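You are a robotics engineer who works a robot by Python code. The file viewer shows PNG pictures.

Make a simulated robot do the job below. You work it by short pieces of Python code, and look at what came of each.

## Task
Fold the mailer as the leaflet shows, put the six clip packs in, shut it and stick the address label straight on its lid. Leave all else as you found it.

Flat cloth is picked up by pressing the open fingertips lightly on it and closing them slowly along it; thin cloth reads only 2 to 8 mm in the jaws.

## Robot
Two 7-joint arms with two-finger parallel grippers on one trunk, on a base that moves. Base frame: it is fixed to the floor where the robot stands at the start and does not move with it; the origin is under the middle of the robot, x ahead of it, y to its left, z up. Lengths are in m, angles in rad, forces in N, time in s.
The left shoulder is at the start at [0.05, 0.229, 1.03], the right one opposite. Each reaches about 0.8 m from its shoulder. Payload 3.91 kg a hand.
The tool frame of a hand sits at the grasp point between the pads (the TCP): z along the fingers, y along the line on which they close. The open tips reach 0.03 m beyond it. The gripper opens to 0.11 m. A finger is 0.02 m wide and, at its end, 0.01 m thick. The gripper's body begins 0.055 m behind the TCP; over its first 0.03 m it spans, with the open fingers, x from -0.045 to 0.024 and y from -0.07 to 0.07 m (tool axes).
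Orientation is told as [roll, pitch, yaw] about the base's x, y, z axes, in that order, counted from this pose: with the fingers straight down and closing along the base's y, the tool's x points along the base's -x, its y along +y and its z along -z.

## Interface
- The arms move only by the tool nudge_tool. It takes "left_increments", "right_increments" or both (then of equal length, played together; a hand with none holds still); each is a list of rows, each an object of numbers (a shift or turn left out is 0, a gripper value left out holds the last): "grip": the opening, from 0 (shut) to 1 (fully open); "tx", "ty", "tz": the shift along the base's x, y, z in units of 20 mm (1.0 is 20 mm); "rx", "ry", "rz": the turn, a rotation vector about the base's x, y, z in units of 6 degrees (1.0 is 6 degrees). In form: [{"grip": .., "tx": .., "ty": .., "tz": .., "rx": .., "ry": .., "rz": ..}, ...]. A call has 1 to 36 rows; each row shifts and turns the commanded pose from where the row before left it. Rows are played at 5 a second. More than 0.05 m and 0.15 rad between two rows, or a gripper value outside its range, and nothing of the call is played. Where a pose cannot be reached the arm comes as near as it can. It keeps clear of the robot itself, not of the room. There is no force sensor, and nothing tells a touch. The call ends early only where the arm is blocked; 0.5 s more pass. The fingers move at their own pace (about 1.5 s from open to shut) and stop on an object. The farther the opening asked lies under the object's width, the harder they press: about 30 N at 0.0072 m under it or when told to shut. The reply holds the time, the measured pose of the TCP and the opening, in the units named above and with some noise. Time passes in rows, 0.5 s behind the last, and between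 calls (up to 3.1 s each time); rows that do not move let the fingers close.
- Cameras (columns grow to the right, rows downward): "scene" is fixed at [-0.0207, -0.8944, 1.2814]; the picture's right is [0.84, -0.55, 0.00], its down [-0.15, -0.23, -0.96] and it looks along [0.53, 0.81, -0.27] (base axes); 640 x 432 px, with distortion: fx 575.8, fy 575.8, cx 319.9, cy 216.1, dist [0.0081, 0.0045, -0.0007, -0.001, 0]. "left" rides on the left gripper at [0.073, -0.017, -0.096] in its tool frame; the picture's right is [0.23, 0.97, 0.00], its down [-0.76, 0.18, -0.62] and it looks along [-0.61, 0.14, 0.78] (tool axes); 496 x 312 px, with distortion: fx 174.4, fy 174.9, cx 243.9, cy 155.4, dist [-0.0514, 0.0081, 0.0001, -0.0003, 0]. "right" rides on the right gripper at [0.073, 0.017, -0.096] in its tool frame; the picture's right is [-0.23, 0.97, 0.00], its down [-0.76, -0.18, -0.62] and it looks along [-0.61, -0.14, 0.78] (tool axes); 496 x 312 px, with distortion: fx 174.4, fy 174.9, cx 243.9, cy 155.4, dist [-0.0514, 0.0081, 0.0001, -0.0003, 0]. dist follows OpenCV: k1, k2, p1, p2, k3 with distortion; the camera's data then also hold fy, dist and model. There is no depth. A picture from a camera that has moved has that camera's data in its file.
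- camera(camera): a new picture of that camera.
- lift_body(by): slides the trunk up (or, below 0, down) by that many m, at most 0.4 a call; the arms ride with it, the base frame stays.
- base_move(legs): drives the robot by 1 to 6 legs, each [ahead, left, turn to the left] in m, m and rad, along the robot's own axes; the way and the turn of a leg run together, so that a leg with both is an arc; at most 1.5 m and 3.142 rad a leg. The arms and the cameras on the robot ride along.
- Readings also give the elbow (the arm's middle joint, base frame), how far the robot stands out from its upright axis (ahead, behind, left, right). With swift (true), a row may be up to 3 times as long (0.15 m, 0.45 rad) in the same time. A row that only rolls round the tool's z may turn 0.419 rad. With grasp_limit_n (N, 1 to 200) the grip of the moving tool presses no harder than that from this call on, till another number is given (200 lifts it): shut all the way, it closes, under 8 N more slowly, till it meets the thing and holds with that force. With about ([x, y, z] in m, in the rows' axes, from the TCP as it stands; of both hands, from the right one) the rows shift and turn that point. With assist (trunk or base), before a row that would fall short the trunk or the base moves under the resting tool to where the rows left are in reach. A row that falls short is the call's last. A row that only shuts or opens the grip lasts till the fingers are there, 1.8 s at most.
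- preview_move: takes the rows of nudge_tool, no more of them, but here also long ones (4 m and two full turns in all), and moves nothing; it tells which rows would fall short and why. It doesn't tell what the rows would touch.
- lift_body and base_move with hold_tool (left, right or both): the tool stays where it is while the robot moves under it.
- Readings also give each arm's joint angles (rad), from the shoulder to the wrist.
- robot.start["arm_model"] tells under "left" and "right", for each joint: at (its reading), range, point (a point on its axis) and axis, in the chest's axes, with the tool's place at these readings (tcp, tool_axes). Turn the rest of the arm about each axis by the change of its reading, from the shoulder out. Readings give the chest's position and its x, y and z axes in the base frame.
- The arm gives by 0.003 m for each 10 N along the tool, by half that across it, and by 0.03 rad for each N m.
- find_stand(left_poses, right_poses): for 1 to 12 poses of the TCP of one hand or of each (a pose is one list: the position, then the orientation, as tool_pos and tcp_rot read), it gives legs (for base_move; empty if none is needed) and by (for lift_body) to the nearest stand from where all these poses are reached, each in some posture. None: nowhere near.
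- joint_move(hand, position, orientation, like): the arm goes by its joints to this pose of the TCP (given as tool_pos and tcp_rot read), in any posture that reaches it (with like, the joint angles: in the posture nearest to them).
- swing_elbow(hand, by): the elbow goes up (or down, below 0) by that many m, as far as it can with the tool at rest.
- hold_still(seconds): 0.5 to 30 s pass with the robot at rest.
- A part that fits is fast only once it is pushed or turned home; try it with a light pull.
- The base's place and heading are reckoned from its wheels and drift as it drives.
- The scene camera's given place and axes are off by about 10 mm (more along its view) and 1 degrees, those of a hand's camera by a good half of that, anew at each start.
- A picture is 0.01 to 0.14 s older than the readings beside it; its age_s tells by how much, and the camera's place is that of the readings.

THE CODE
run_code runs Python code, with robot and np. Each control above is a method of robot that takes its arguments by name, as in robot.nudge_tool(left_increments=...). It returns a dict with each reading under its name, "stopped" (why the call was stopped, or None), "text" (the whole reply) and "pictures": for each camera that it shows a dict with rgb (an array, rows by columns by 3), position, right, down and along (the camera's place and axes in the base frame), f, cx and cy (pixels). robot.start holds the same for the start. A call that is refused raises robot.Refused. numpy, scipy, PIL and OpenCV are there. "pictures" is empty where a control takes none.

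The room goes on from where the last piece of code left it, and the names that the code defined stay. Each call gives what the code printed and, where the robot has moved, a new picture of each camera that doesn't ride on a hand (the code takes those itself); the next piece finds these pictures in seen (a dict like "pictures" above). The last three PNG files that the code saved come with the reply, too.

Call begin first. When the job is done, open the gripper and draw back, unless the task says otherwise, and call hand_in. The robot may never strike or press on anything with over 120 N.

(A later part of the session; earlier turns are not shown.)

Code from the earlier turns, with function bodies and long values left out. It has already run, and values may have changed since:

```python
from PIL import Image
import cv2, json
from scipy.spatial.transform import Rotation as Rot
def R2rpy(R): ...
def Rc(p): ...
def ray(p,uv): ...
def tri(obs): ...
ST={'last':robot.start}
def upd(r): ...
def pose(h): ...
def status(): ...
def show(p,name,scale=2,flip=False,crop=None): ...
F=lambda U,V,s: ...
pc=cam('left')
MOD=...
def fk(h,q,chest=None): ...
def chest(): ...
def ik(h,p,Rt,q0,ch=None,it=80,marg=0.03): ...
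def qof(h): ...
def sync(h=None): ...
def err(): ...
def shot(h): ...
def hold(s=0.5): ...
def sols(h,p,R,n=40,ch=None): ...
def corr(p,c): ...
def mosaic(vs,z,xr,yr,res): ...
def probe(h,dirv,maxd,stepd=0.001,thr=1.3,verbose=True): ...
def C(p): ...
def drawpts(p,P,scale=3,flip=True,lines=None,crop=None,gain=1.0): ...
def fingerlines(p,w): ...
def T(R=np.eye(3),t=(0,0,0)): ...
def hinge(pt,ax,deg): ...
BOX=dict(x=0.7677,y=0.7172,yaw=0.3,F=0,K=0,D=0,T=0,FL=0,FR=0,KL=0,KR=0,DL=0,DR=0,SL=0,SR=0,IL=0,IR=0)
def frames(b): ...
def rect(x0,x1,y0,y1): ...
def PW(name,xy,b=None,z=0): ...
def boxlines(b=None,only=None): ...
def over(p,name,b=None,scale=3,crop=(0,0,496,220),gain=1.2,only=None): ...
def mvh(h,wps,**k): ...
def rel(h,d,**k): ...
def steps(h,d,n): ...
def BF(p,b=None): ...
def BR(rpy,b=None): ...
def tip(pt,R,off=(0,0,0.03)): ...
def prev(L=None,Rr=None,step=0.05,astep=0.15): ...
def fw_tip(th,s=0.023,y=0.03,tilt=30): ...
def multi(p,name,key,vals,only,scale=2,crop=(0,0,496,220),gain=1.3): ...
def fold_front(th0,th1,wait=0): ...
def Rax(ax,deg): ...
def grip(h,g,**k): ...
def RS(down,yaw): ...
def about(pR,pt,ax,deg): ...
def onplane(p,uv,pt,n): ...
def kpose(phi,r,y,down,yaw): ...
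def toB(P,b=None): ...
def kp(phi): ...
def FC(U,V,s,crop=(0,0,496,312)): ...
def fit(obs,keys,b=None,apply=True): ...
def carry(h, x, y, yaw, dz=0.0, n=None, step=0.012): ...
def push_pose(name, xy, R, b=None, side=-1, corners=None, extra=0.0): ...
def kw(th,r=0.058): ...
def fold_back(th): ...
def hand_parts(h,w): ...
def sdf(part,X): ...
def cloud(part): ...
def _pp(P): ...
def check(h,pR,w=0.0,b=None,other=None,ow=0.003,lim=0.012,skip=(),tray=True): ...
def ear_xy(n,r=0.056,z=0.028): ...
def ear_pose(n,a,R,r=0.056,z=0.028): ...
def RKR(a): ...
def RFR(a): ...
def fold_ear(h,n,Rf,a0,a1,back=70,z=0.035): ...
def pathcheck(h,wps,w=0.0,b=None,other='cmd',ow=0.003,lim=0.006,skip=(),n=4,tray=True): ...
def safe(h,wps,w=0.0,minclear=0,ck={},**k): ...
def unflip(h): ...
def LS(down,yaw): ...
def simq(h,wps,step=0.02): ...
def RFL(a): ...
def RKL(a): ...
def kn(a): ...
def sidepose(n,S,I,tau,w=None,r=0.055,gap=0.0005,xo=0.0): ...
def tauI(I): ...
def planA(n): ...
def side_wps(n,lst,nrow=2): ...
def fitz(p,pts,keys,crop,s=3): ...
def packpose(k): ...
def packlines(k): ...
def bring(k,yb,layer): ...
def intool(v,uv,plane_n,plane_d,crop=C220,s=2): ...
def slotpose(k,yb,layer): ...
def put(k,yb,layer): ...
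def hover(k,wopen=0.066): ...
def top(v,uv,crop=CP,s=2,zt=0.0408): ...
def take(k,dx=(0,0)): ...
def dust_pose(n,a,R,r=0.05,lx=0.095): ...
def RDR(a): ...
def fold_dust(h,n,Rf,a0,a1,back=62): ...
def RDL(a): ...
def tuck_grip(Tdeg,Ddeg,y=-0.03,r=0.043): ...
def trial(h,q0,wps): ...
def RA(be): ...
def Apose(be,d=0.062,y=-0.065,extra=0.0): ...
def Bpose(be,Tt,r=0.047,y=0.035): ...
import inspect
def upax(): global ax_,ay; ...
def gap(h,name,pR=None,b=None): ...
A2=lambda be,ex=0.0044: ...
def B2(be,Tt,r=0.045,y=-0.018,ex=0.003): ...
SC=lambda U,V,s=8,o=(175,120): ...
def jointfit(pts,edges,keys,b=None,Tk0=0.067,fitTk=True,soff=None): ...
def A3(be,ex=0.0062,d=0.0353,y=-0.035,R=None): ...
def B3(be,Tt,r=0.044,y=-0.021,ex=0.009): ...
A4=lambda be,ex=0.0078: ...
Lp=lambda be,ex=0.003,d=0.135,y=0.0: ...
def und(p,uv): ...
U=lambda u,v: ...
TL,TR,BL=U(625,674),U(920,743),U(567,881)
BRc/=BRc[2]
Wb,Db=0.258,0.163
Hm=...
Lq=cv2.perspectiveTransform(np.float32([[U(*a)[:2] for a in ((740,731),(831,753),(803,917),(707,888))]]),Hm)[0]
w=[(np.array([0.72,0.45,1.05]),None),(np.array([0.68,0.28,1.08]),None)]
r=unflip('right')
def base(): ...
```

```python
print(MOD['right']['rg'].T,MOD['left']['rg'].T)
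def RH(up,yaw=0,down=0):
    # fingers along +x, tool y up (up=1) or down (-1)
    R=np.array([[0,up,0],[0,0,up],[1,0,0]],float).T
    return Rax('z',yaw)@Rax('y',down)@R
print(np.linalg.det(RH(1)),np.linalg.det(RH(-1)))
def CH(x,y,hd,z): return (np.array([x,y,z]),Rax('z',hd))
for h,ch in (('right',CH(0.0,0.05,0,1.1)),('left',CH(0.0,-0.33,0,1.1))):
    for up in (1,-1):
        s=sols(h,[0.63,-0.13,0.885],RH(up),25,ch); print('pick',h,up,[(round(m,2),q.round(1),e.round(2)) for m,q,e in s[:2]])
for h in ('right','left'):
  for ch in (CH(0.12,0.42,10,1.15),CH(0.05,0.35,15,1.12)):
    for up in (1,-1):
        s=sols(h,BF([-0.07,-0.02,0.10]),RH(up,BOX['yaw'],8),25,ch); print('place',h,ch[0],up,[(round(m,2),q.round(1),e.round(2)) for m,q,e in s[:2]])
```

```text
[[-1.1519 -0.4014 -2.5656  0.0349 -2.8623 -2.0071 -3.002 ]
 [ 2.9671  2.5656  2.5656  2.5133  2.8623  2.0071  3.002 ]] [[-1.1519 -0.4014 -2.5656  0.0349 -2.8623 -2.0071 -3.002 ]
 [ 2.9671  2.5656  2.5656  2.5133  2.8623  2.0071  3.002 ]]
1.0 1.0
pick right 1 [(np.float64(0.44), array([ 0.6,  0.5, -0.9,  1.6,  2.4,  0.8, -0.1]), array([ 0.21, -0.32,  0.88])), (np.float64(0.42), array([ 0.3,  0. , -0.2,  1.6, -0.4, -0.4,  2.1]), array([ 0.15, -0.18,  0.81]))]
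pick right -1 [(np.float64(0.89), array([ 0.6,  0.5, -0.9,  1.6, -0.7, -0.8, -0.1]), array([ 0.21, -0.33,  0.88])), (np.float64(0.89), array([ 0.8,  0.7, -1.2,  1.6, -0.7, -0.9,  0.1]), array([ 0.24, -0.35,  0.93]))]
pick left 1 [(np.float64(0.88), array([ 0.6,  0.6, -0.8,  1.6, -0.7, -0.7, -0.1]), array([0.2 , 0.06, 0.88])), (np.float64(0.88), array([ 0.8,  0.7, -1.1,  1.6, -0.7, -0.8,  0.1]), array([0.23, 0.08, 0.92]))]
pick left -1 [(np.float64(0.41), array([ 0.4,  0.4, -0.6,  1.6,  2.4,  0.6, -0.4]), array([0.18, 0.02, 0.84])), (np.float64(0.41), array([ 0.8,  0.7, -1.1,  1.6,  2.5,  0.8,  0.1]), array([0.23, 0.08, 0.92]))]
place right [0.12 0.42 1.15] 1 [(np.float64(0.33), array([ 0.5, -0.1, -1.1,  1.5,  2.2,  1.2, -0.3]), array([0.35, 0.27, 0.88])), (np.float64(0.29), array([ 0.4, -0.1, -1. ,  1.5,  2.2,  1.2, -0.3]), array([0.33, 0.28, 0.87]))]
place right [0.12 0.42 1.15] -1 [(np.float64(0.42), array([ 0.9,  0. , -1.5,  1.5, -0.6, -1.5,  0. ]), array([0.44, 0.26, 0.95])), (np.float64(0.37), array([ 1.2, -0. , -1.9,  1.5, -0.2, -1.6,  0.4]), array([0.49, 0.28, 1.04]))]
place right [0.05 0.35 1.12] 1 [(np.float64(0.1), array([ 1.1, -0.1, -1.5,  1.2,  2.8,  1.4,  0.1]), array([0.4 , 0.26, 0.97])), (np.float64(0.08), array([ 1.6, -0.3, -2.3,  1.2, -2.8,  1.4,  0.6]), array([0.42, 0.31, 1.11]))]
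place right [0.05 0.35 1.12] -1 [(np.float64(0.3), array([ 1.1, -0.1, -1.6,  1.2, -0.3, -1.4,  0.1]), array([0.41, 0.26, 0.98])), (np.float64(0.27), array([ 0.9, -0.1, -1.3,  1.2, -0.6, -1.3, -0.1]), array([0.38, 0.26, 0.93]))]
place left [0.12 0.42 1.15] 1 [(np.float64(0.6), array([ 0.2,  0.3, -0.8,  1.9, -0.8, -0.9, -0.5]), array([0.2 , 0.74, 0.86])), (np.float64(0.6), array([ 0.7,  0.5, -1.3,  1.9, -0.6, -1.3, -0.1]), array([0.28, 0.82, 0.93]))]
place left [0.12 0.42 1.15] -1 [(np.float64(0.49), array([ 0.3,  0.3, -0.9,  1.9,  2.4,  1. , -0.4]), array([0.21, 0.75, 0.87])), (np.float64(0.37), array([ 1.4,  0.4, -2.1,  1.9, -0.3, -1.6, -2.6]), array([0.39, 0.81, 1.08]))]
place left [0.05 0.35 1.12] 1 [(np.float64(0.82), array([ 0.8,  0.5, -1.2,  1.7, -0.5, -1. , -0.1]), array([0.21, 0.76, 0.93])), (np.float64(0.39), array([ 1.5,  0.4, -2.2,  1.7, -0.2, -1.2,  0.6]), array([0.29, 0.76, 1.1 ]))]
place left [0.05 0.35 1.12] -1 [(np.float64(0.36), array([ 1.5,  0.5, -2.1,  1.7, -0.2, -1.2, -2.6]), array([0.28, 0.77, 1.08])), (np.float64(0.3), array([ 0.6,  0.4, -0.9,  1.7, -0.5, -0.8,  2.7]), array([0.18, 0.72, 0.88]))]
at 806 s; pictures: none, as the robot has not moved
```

```python
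def base(): return np.array(ST['last']['robot x, y, heading'])
def leg(fr,to):
    # arc leg from pose fr to pose to (x,y,heading)
    d=Rax('z',-np.degrees(fr[2]))[:2,:2]@(np.array(to[:2])-np.array(fr[:2])); th=to[2]-fr[2]
    if abs(th)>1e-3:
        M=np.array([[np.sin(th),-(1-np.cos(th))],[1-np.cos(th),np.sin(th)]])/th; d=np.linalg.solve(M,d)
    return [float(d[0]),float(d[1]),float(th)]
def drive(*tos):
    fr=base(); L=[]
    for t in tos: L.append(leg(fr,t)); fr=t
    r=upd(robot.base_move(legs=L)); sync(); status(); 
    odd=[l for l in r['text'].split('\n') if l.split(':')[0] not in robot.start]; 
    if odd: print(odd)
drive((0.13,0.27,0.402),(0.10,0.10,0.0))
ps=shot('scene'); show(ps,'s.png',2,False)
```

```text
left [0.5081 0.2121 1.0223] [  0.  -10.1  -9.3] w 0.0002 q [1.192, 0.679, -1.333, 2.051, -1.997, 1.627, -1.986] elb [0.3838, 0.502, 1.1749]
right [ 0.4112 -0.1369  1.0797] [ -0.1  21.5 -70. ] w 0.0001 q [1.395, 1.312, -1.41, 2.236, -1.29, 1.395, -1.038] elb [0.2319, -0.4301, 1.2512]
t 809.8 stopped None base [0.0944, 0.0944, -0.009] chest [0.0921, 0.0998, 1.2654]
at 810 s; pictures: scene, s.png
```

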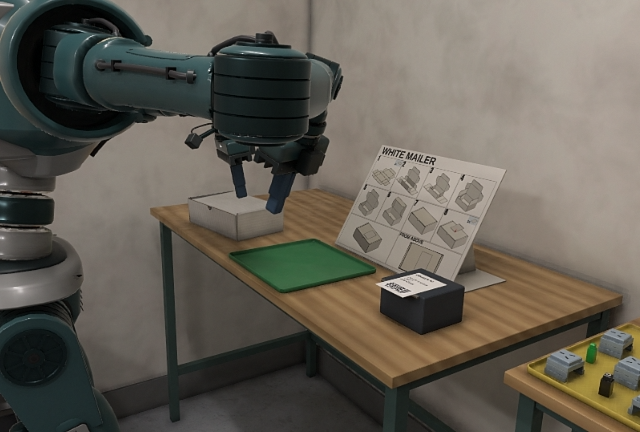

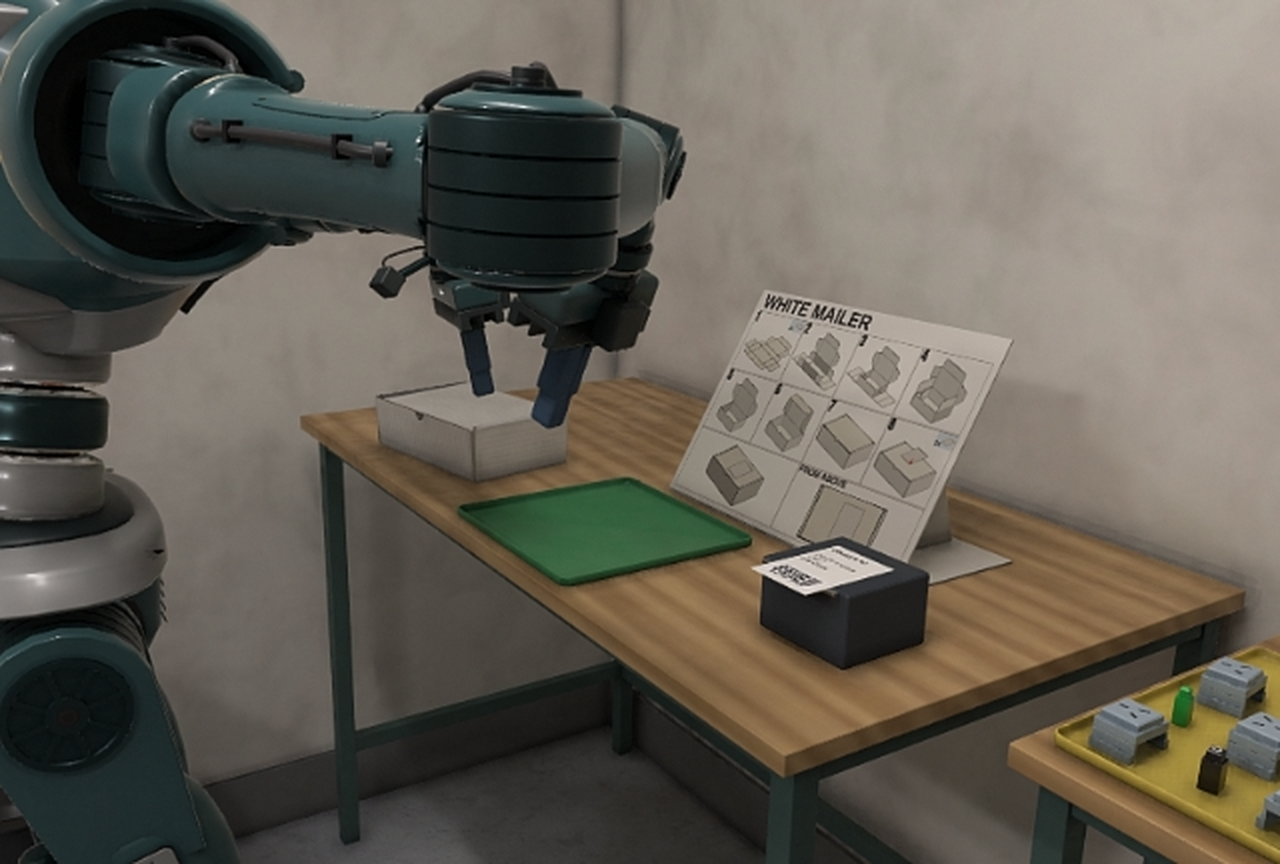

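```python
upd(robot.lift_body(by=-0.07)); sync()
grip('right',1.0)
w=[([0.52,-0.13,1.03],[0,-10,-30]),([0.66,-0.125,1.0],[0,-20,0])]
simq('right',w); mvh('right',w)
d1=shot('right'); show(d1,'a.png',3,True)
mvh('right',[([0.64,-0.13,0.96],[0,-40,0])]); d2=shot('right'); show(d2,'b.png',3,True)
mvh('right',[([0.72,-0.12,0.975],[0,-10,0])]); d3=shot('right'); show(d3,'c.png',3,True)
```

```text
right width 0.1099
[ 1.54  0.93 -1.46  2.05 -1.72  1.66 -1.53] e0 elb [ 0.34 -0.37  1.19] wr [ 0.49 -0.11  1.22]
[ 1.49  0.75 -1.5   1.6  -1.89  1.35 -2.28] e0 elb [ 0.38 -0.33  1.18] wr [ 0.6  -0.13  1.18]
L [0.5066 0.2118 0.9515] dev [-1.  -0.8 -1. ] [ 0.   0.1 -0. ] w 0.0002 | R [ 0.6609 -0.1273  1.0012] dev [ 0.9 -2.3  1.2] [-0.2  0.2  0.3] w 0.1099 |  elbL y 0.5021
L [0.5068 0.212  0.9513] dev [-0.8 -0.6 -1.2] [ 0.   0.1 -0. ] w 0.0002 | R [ 0.6403 -0.13    0.9605] dev [0.3 0.  0.5] [ 0.1  0.2 -0. ] w 0.1099 |  elbL y 0.5021
L [0.5067 0.2116 0.9514] dev [-0.9 -1.  -1.1] [ 0.   0.1 -0. ] w 0.0002 | R [ 0.7186 -0.1202  0.976 ] dev [-1.4 -0.2  1. ] [0.1 0.1 0. ] w 0.1099 |  elbL y 0.5021
at 819 s; pictures: scene, a.png, b.png, c.png
```

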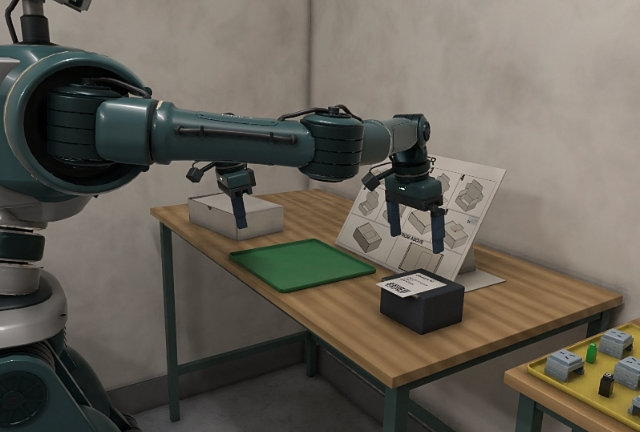

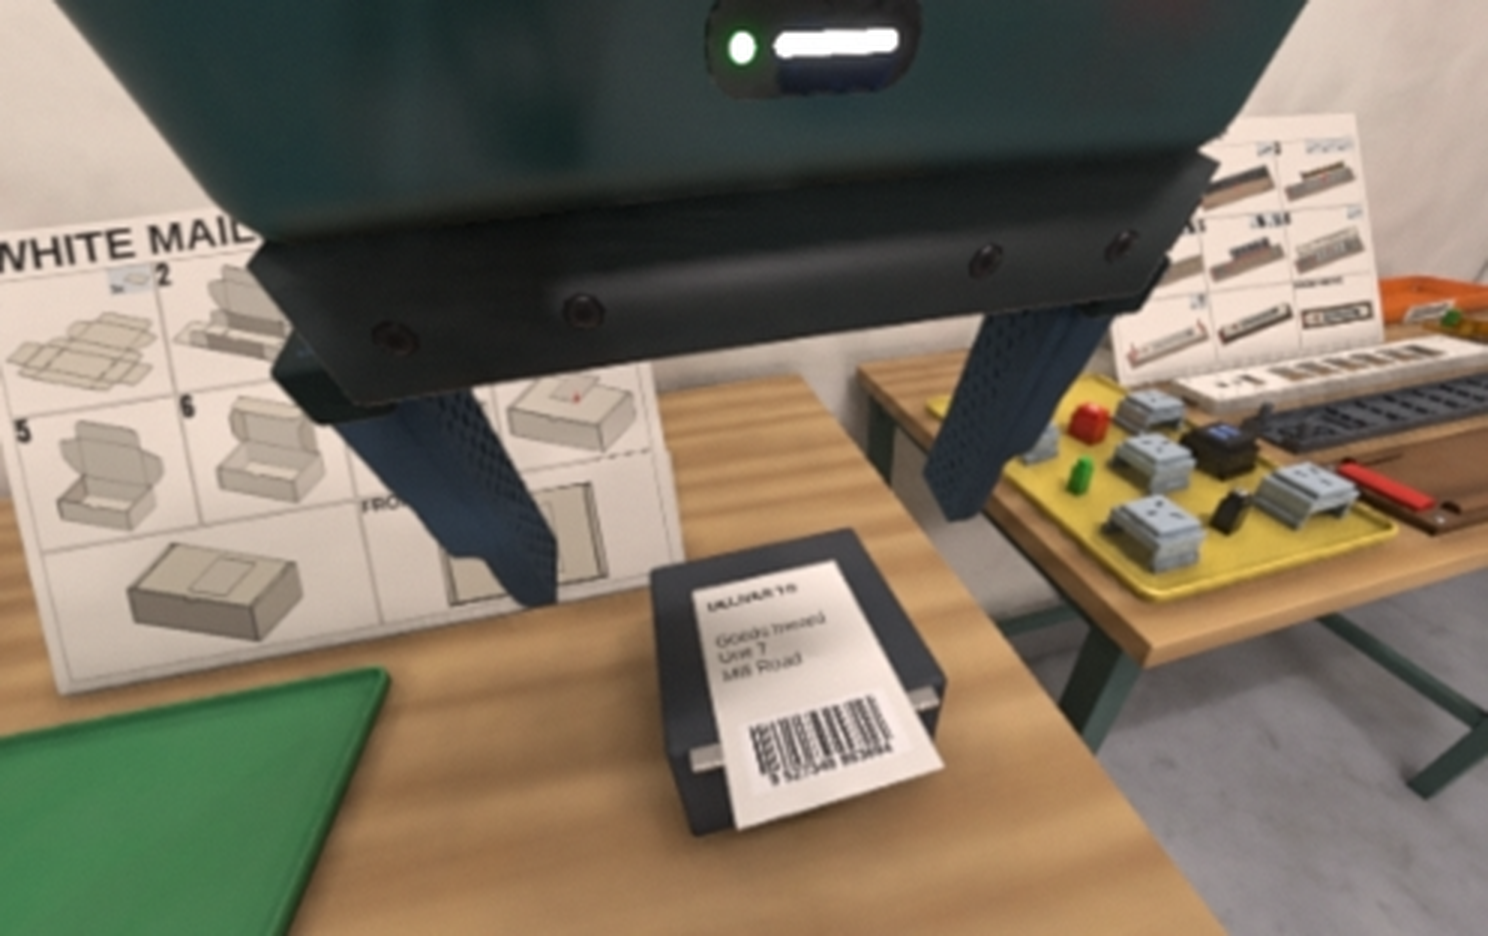

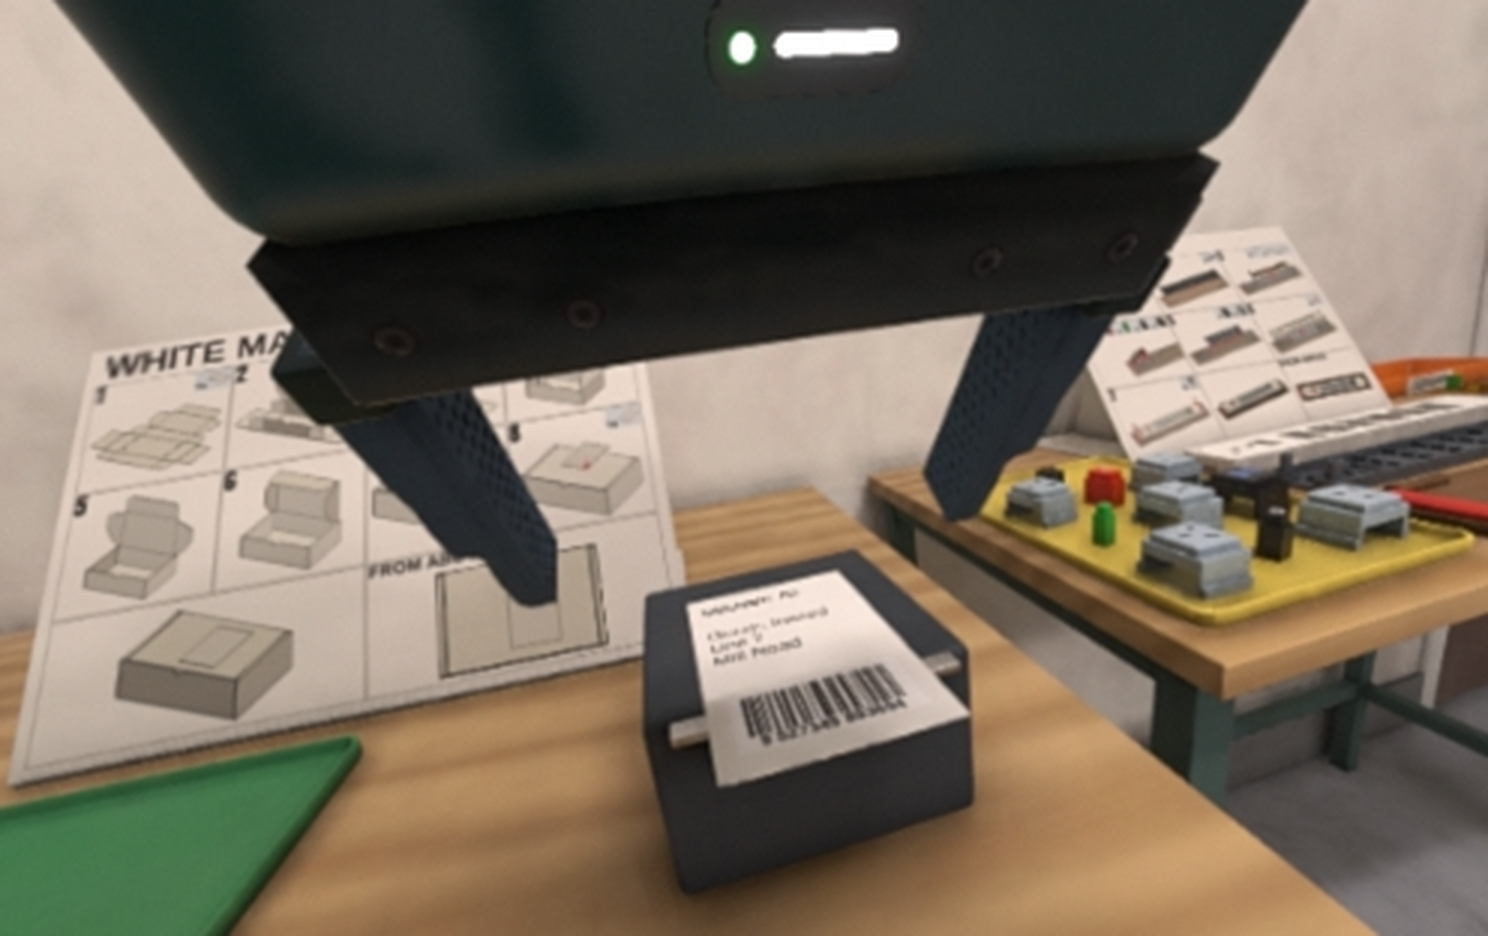

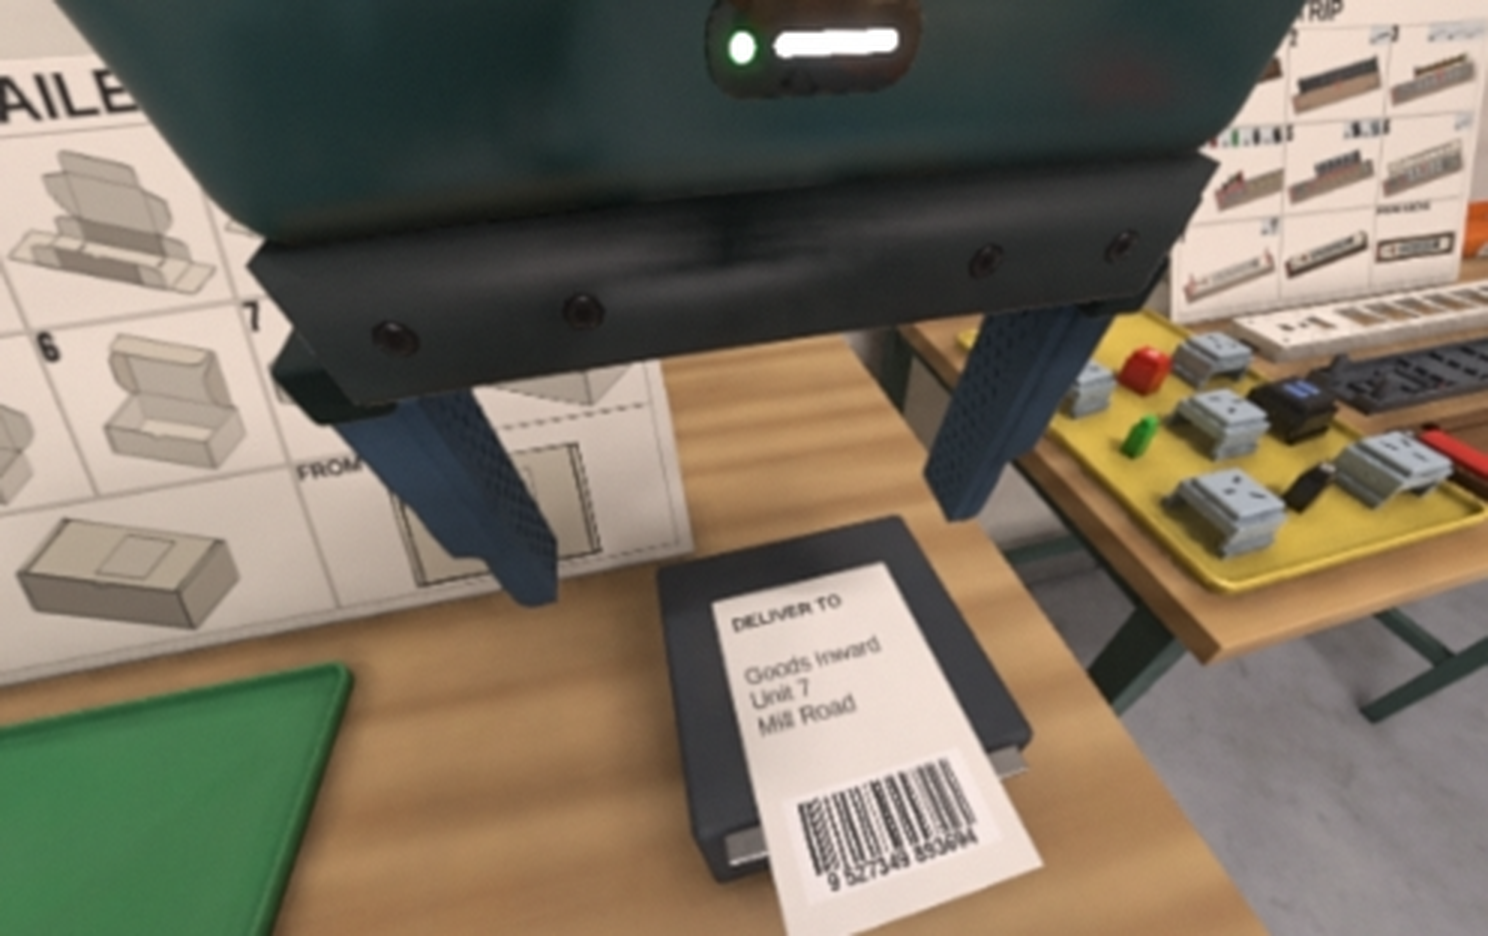

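```python
def T3(*o): 
    r=tri([(C(p),F(u,v,3)) for p,u,v in o]); return r
LB={}
for n,o in dict(fl=[(d1,692,591),(d2,686,604),(d3,712,602)],fr=[(d1,835,561),(d2,837,571),(d3,884,562)],nr=[(d1,943,767),(d2,969,712),(d3,1043,865)],nl=[(d1,737,829),(d2,719,785)],
   barl=[(d1,693,767),(d2,672,738),(d3,729,864)],barr=[(d1,938,699),(d2,960,662),(d3,1026,768)],dfl=[(d1,651,570),(d2,645,596),(d3,657,568)],dfr=[(d1,850,529),(d2,856,550),(d3,900,516)],dbl=[(d1,695,836),(d2,688,893),(d3,720,883)]).items():
    LB[n]=T3(*o); print(n,LB[n])
```

```text
fl (array([ 0.7508, -0.1042,  0.8746]), [0.0012200061670461142, 0.0008223036019863236, 0.00046370187537523694])
fr (array([ 0.7527, -0.1808,  0.874 ]), [0.0016065338481593087, 0.0011712193055435178, 0.000498711637159731])
nr (array([ 0.6387, -0.1823,  0.874 ]), [0.0009526607864181459, 0.0004009710810185225, 0.0005924469725174449])
nl (array([ 0.6366, -0.1072,  0.874 ]), [0.00040187755164980833, 0.0004018775516497761])
barl (array([ 0.661 , -0.0947,  0.8734]), [0.0010156428218440362, 0.000311757756881153, 0.0007418850918791821])
barr (array([ 0.6639, -0.1939,  0.8726]), [0.0014522213935667513, 0.0001675673962399815, 0.0013213665348131693])
dfl (array([ 0.7762, -0.0834,  0.8717]), [0.0014913113491420804, 0.0008728644949256067, 0.000630684074130609])
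dfr (array([ 0.7777, -0.1996,  0.8722]), [0.0009168180112102372, 0.0006325965254952399, 0.0003964894786344506])
dbl (array([ 0.6698, -0.087 ,  0.8012]), [0.0006140147831652511, 0.00021554050961128423, 0.0004911277391969212])
at 819 s; pictures: none, as the robot has not moved
```

```python
LBC=(LB['nr'][0]+LB['nl'][0])/2; LBF=(LB['fr'][0]+LB['fl'][0])/2; lyaw=np.degrees(np.arctan2(*(LBF-LBC)[[1,0]])); print(LBC,LBF,lyaw)
mvh('right',[([0.66,-0.13,1.04],[0,-20,0]),([0.56,-0.15,1.06],[0,-25,-20])])
grip('right',0.25)
Rp=RH(-1,lyaw,5)
tgt=np.array([0.56,-0.15,1.02])
s=sols('right',tgt,Rp,30); print([(round(m,2),q.round(1),e.round(2)) for m,q,e in s[:5]])
s=sols('right',[0.625,-0.145,0.877],Rp,30); print([(round(m,2),q.round(1),e.round(2)) for m,q,e in s[:5]])
```

```text
[ 0.6377 -0.1448  0.874 ] [ 0.7517 -0.1425  0.8743] 1.1581065473909697
L [0.5067 0.2118 0.9514] dev [-0.9 -0.8 -1.1] [ 0.   0.1 -0. ] w 0.0002 | R [ 0.5593 -0.1512  1.0622] dev [-0.7 -1.2  2.2] [-0.   0.1 -0. ] w 0.1099 |  elbL y 0.5021
right width 0.027
[(np.float64(0.19), array([ 1.7,  1.1, -2.4,  2.3, -0.5, -1.3,  0.5]), array([ 0.3, -0.4,  1.2])), (np.float64(0.19), array([ 0.1,  0.9, -0.6,  2.3, -0.5, -0.9, -0.3]), array([ 0.17, -0.38,  1.01])), (np.float64(0.19), array([-0.2,  0.3, -0.1,  2.3, -0.1, -0.7, -1.2]), array([ 0.11, -0.22,  0.9 ])), (np.float64(0.19), array([ 1.7,  1.1, -2.4,  2.3, -0.5, -1.3,  0.5]), array([ 0.3, -0.4,  1.2])), (np.float64(0.19), array([-0.2,  0.2, -0. ,  2.3,  0. , -0.7, -1.4]), array([ 0.11, -0.18,  0.89]))]
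[(np.float64(0.77), array([ 0.9,  0.9, -1.7,  1.7, -0.8, -1.1,  0.6]), array([ 0.3 , -0.36,  1.06])), (np.float64(0.77), array([ 0.8,  0.9, -1.6,  1.7, -0.9, -1. ,  0.5]), array([ 0.29, -0.36,  1.05])), (np.float64(0.77), array([-0. ,  0.4, -0.3,  1.7, -0.9, -0.3, -0.3]), array([ 0.15, -0.24,  0.91])), (np.float64(0.77), array([ 0.4,  0.8, -1.1,  1.7, -1. , -0.8,  0.3]), array([ 0.23, -0.35,  0.99])), (np.float64(0.77), array([ 0.1,  0.6, -0.5,  1.7, -1. , -0.5, -0. ]), array([ 0.17, -0.29,  0.93]))]
at 822 s; pictures: scene
```

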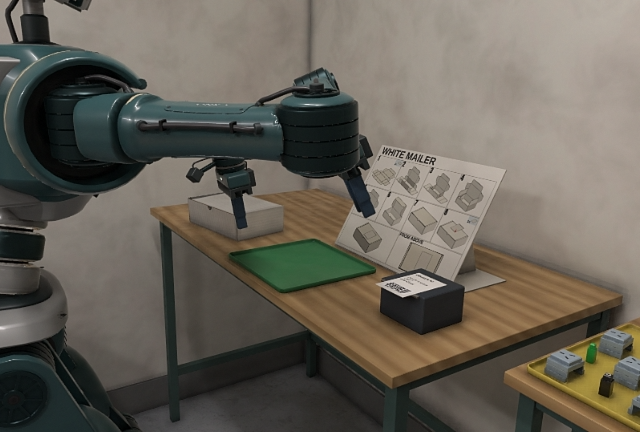

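```python
tgt=np.array([0.57,-0.15,1.0])
q1,e=ik('right',tgt,Rp,[0.6,1.0,-1.3,2.1,-0.6,-1.1,0.2]); print(q1.round(2),e)
q0=qof('right')
for s in np.linspace(0,1,7):
    p,R,pts,_=fk('right',q0+s*(q1-q0),chest()); print(p.round(3),R[:,2].round(2),pts[3].round(2))
r=upd(robot.joint_move(hand='right',position=[float(a) for a in tgt],orientation=[float(a) for a in R2rpy(Rp)],like=[float(a) for a in q1])); sync(); status()
print(np.degrees(Rot.from_matrix(pose('right')[1]@Rp.T).as_rotvec()))
pr=shot('right'); show(pr,'r.png',2,True)
```

```text
[ 0.65  1.14 -1.26  2.25 -0.62 -1.07  0.16] 0.00013622097076016805
[ 0.561 -0.153  1.062] [ 0.4  -0.14 -0.91] [ 0.33 -0.38  1.21]
[ 0.535 -0.062  1.022] [ 0.29  0.36 -0.89] [ 0.32 -0.38  1.18]
[0.512 0.006 1.03 ] [ 0.23  0.75 -0.63] [ 0.31 -0.39  1.15]
[0.516 0.032 1.061] [ 0.33  0.91 -0.26] [ 0.29 -0.39  1.13]
[0.546 0.008 1.08 ] [0.6  0.8  0.02] [ 0.27 -0.4   1.11]
[ 0.575 -0.06   1.059] [0.88 0.47 0.08] [ 0.25 -0.4   1.09]
[ 0.57 -0.15  1.  ] [ 1.    0.02 -0.09] [ 0.23 -0.41  1.08]
left [0.5069 0.2118 0.9511] [  0.  -10.1  -9.3] w 0.0002 q [1.189, 0.677, -1.328, 2.051, -1.998, 1.63, -1.988] elb [0.3863, 0.5035, 1.1072]
right [ 0.5692 -0.1514  0.9997] [-84.9   0.   91.3] w 0.027 q [0.599, 1.136, -1.192, 2.244, -0.616, -1.044, 0.138] elb [0.2265, -0.4085, 1.0771]
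t 826.2 stopped None base [0.0943, 0.0942, -0.009] chest [0.0918, 0.0983, 1.1954]
[-0.0031  0.1449  0.1714]
at 826 s; pictures: scene, r.png
```

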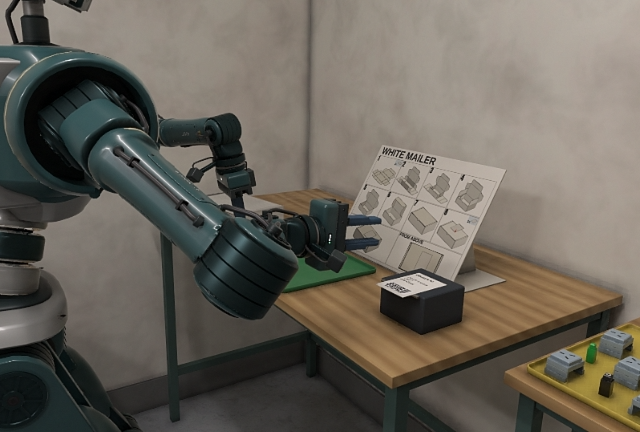

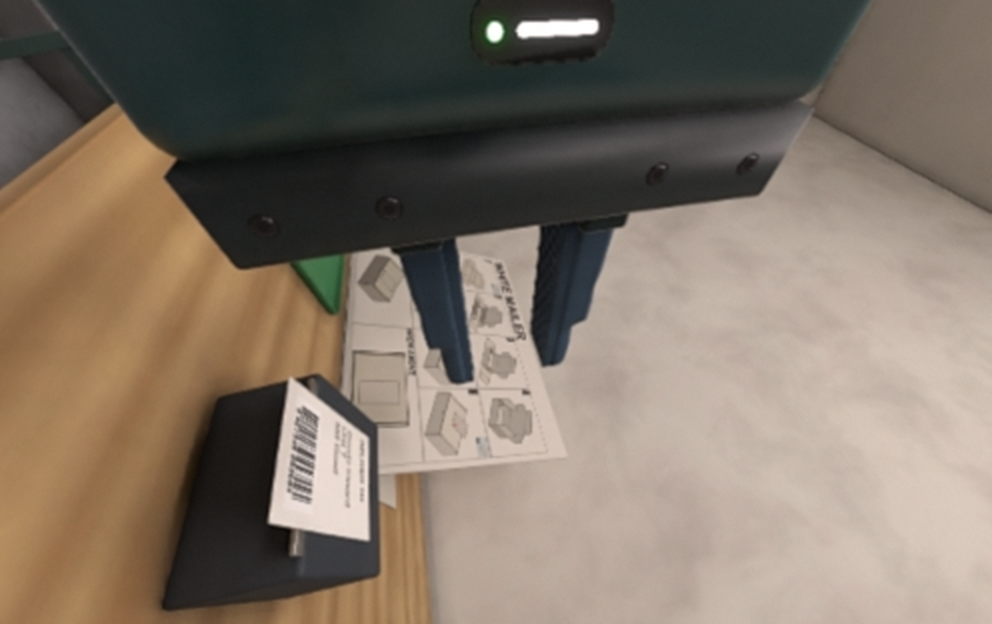

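```python
ul=Rax('z',lyaw)[:,0]
G0=tip(LBC-0.02*ul+[0,0,0.0],Rp)
w=[(G0[0]+[0,0,0.03],Rp),G0]
simq('right',w); print(check('right',G0,w=0.027,lim=0.02,tray=False))
mvh('right',w[:1]); mvh('right',w[1:],step=0.008)
wl=[([0.60,0.08,1.0],[0,-15,0]),([0.675,-0.02,0.99],[-20,-15,0])]
simq('left',wl); print(pathcheck('left',wl,lim=0.02,ow=0.03))
safe('left',wl)
pr=shot('right'); pl=shot('left'); ps=shot('scene')
show(pr,'r.png',4,True,(120,0,380,200)); show(pl,'l.png',3,True,(0,0,400,220)); show(ps,'s.png',6,False,(300,230,480,350))
```

```text
[ 0.5   0.97 -1.25  1.95 -0.88 -0.98  0.33] e0 elb [ 0.23 -0.38  1.03] wr [ 0.4  -0.15  0.92]
[ 0.47  0.92 -1.27  1.85 -0.96 -0.97  0.4 ] e0 elb [ 0.23 -0.37  1.02] wr [ 0.4  -0.15  0.89]
{'body-table': 9}
L [0.5067 0.2117 0.9511] dev [-0.2 -0.1  0. ] [0. 0. 0.] w 0.0002 | R [ 0.5878 -0.1443  0.9072] dev [0.  1.5 0.6] [-0.1 -0.  -0.5] w 0.027 |  elbL y 0.5035
L [0.5068 0.2118 0.9511] dev [-0.1  0.   0. ] [0. 0. 0.] w 0.0002 | R [ 0.5893 -0.1443  0.8755] dev [ 1.5  1.5 -1.1] [-0.1  0.  -0.5] w 0.027 |  elbL y 0.5035
[ 1.35  0.18 -1.33  1.49 -2.06  1.67 -1.9 ] e0 elb [0.45 0.36 1.13] wr [0.55 0.08 1.18]
[ 1.32 -0.08 -1.21  0.95 -2.01  1.29 -2.22] e0 elb [0.44 0.28 1.13] wr [0.63 0.04 1.16]
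[]
L [ 0.6752 -0.0178  0.9923] dev [0.2 2.2 2.3] [ 0.2 -0.1  0. ] w 0.0002 | R [ 0.5895 -0.1441  0.8758] dev [ 1.7  1.7 -0.8] [-0.1  0.  -0.5] w 0.027 |  elbL y 0.2849
at 832 s; pictures: scene, r.png, l.png, s.png
```

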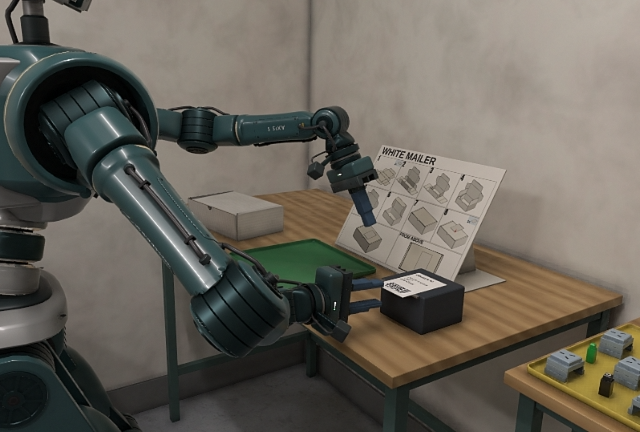

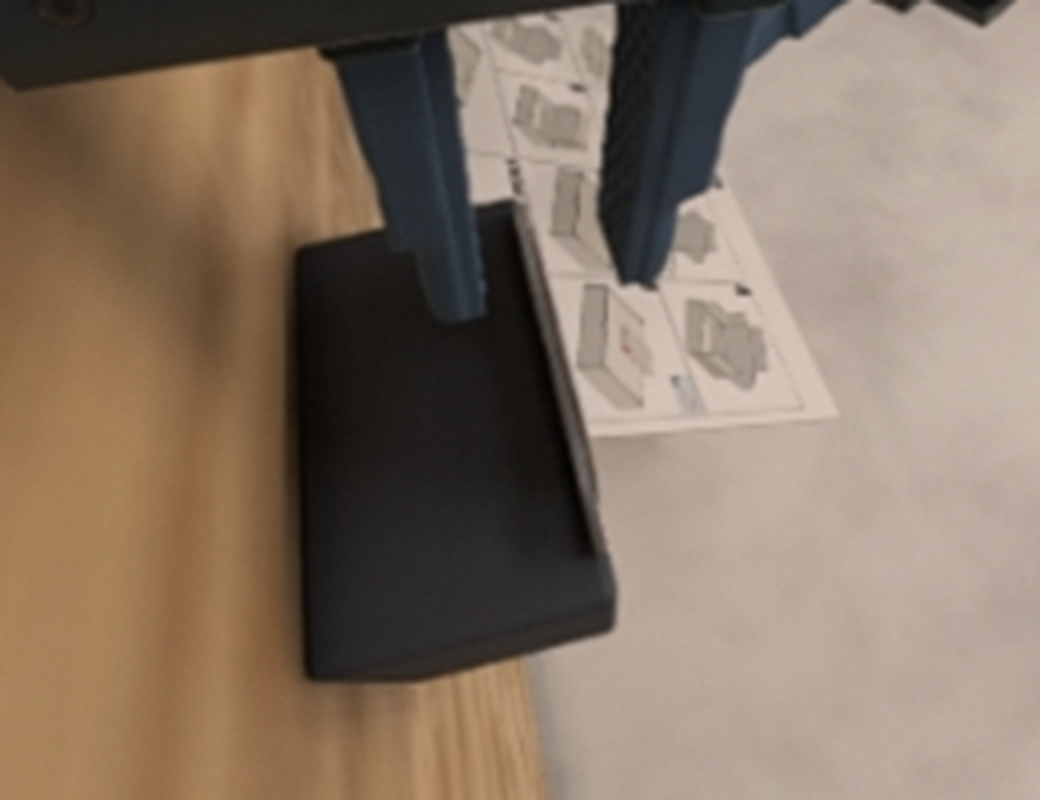

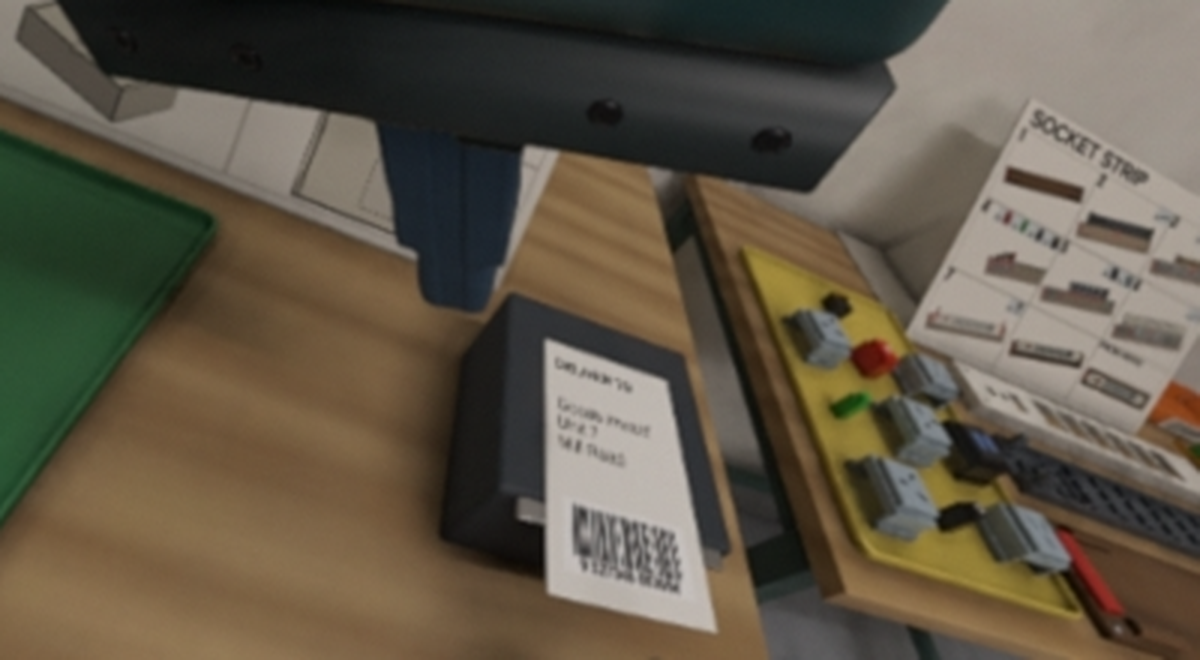

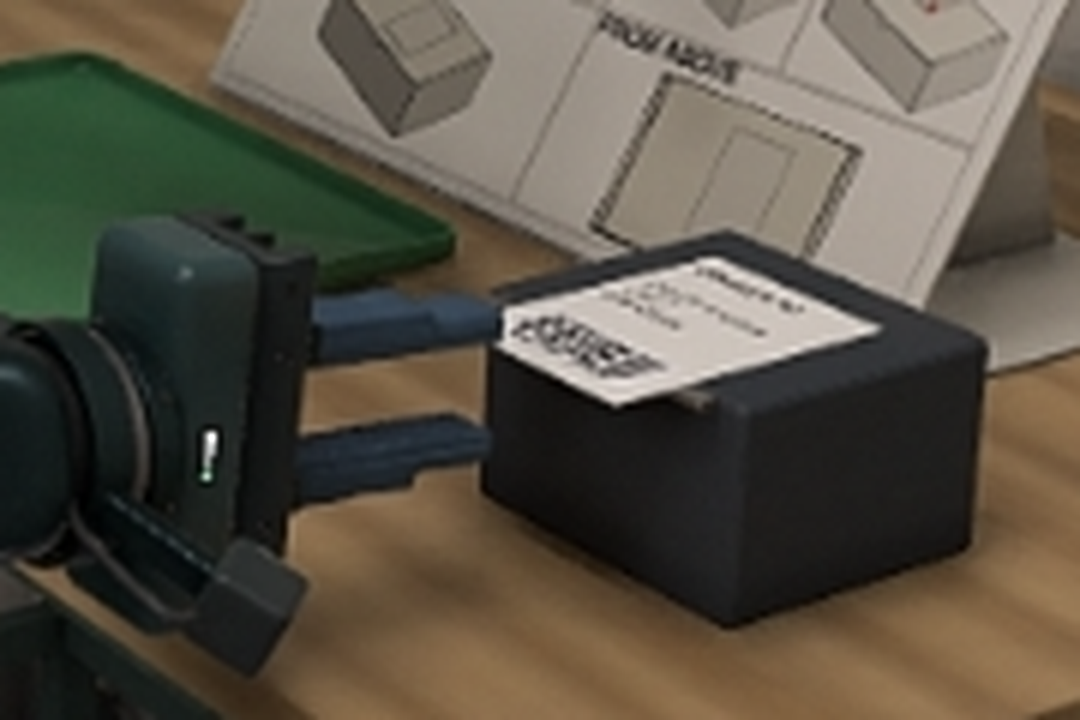

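```python
LL=[LB[k][0] for k in ('nl','nr','fr','fl','nl')]
Image.fromarray(np.ascontiguousarray(drawpts(pr,[],6,lines=[LL,[LB['barl'][0],LB['barr'][0]]],crop=(180,50,320,170),gain=1.5))).save('r0.png')
Image.fromarray(np.ascontiguousarray(drawpts(pl,[],4,lines=[LL,[LB['barl'][0],LB['barr'][0]]],crop=(120,0,300,140),gain=1.2))).save('l0.png')
G1=tip(LBC+0.016*ul+[0,0,0.0005],Rp)
mvh('right',[G1],step=0.005)
pr=shot('right'); pl=shot('left'); ps=shot('scene')
show(ps,'s.png',8,False,(330,250,470,340))
p,R=pose('right'); print(p+R@[0,0,0.03])
```

```text
L [ 0.6752 -0.0177  0.9921] dev [0.2 2.3 2.1] [ 0.2 -0.1  0.1] w 0.0002 | R [ 0.6245 -0.1427  0.8768] dev [ 0.7  2.4 -0.3] [-0.1  0.  -0.5] w 0.027 |  elbL y 0.2849
[ 0.6544 -0.1424  0.8742]
at 834 s; pictures: scene, r0.png, l0.png, s.png
```

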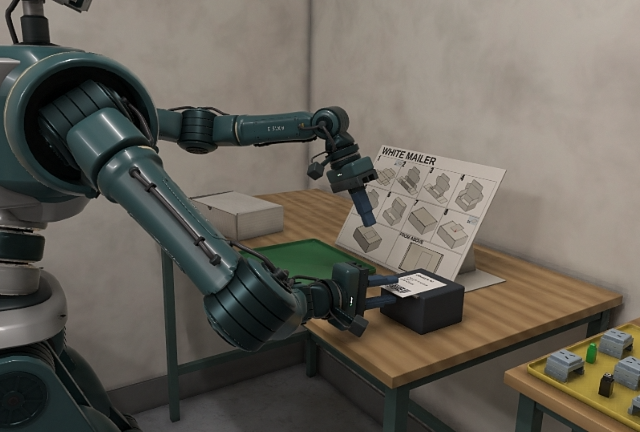

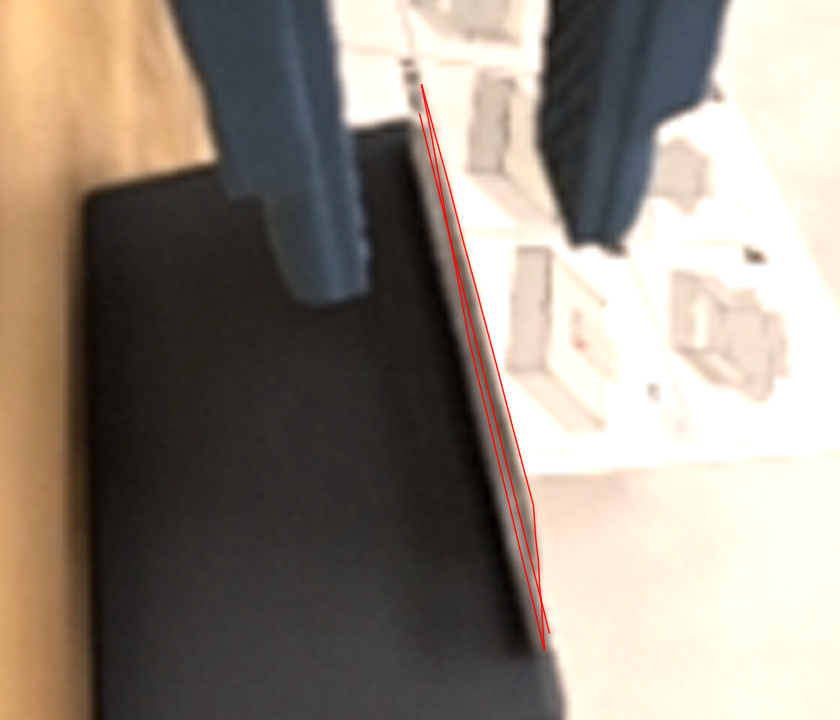

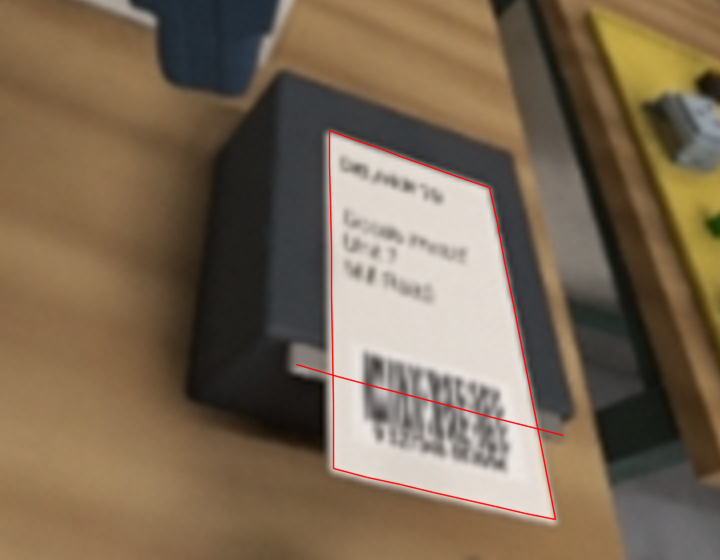

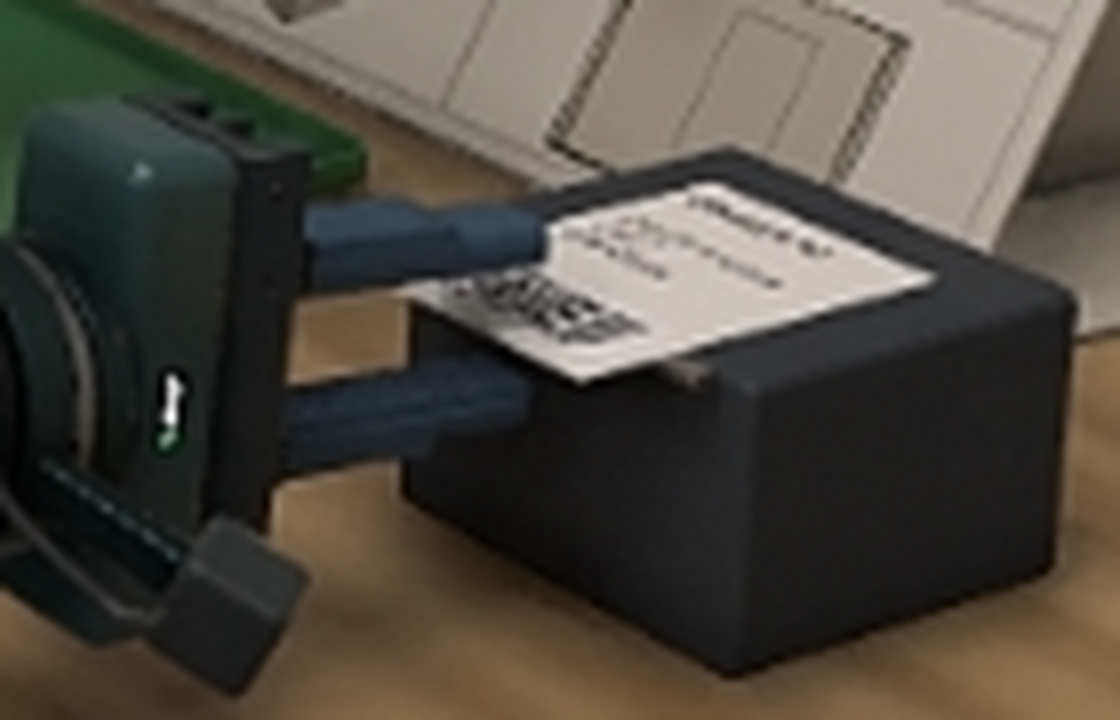

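```python
grip('right',0.07)
pr0=shot('right')
grip('right',0.0); hold(0.5); err()
pr=shot('right'); pl=shot('left'); ps=shot('scene')
Image.fromarray(np.hstack([drawpts(p,[],5,crop=(170,20,310,190),gain=1.3) for p in (pr0,pr)])).save('r.png')
Image.fromarray(np.ascontiguousarray(drawpts(pl,[],4,lines=[LL],crop=(120,0,300,140),gain=1.2))).save('l.png')
show(ps,'s.png',8,False,(330,250,470,340))
```

```text
right width 0.0083
right width 0.0
L [ 0.6754 -0.0181  0.9927] dev [0.4 1.9 2.7] [ 0.2 -0.1  0.1] w 0.0002 | R [ 0.6234 -0.1442  0.8803] dev [-0.4  0.9  3.2] [-0.1 -1.  -0.3] w 0.0 |  elbL y 0.2809
at 836 s; pictures: scene, r.png, l.png, s.png
```

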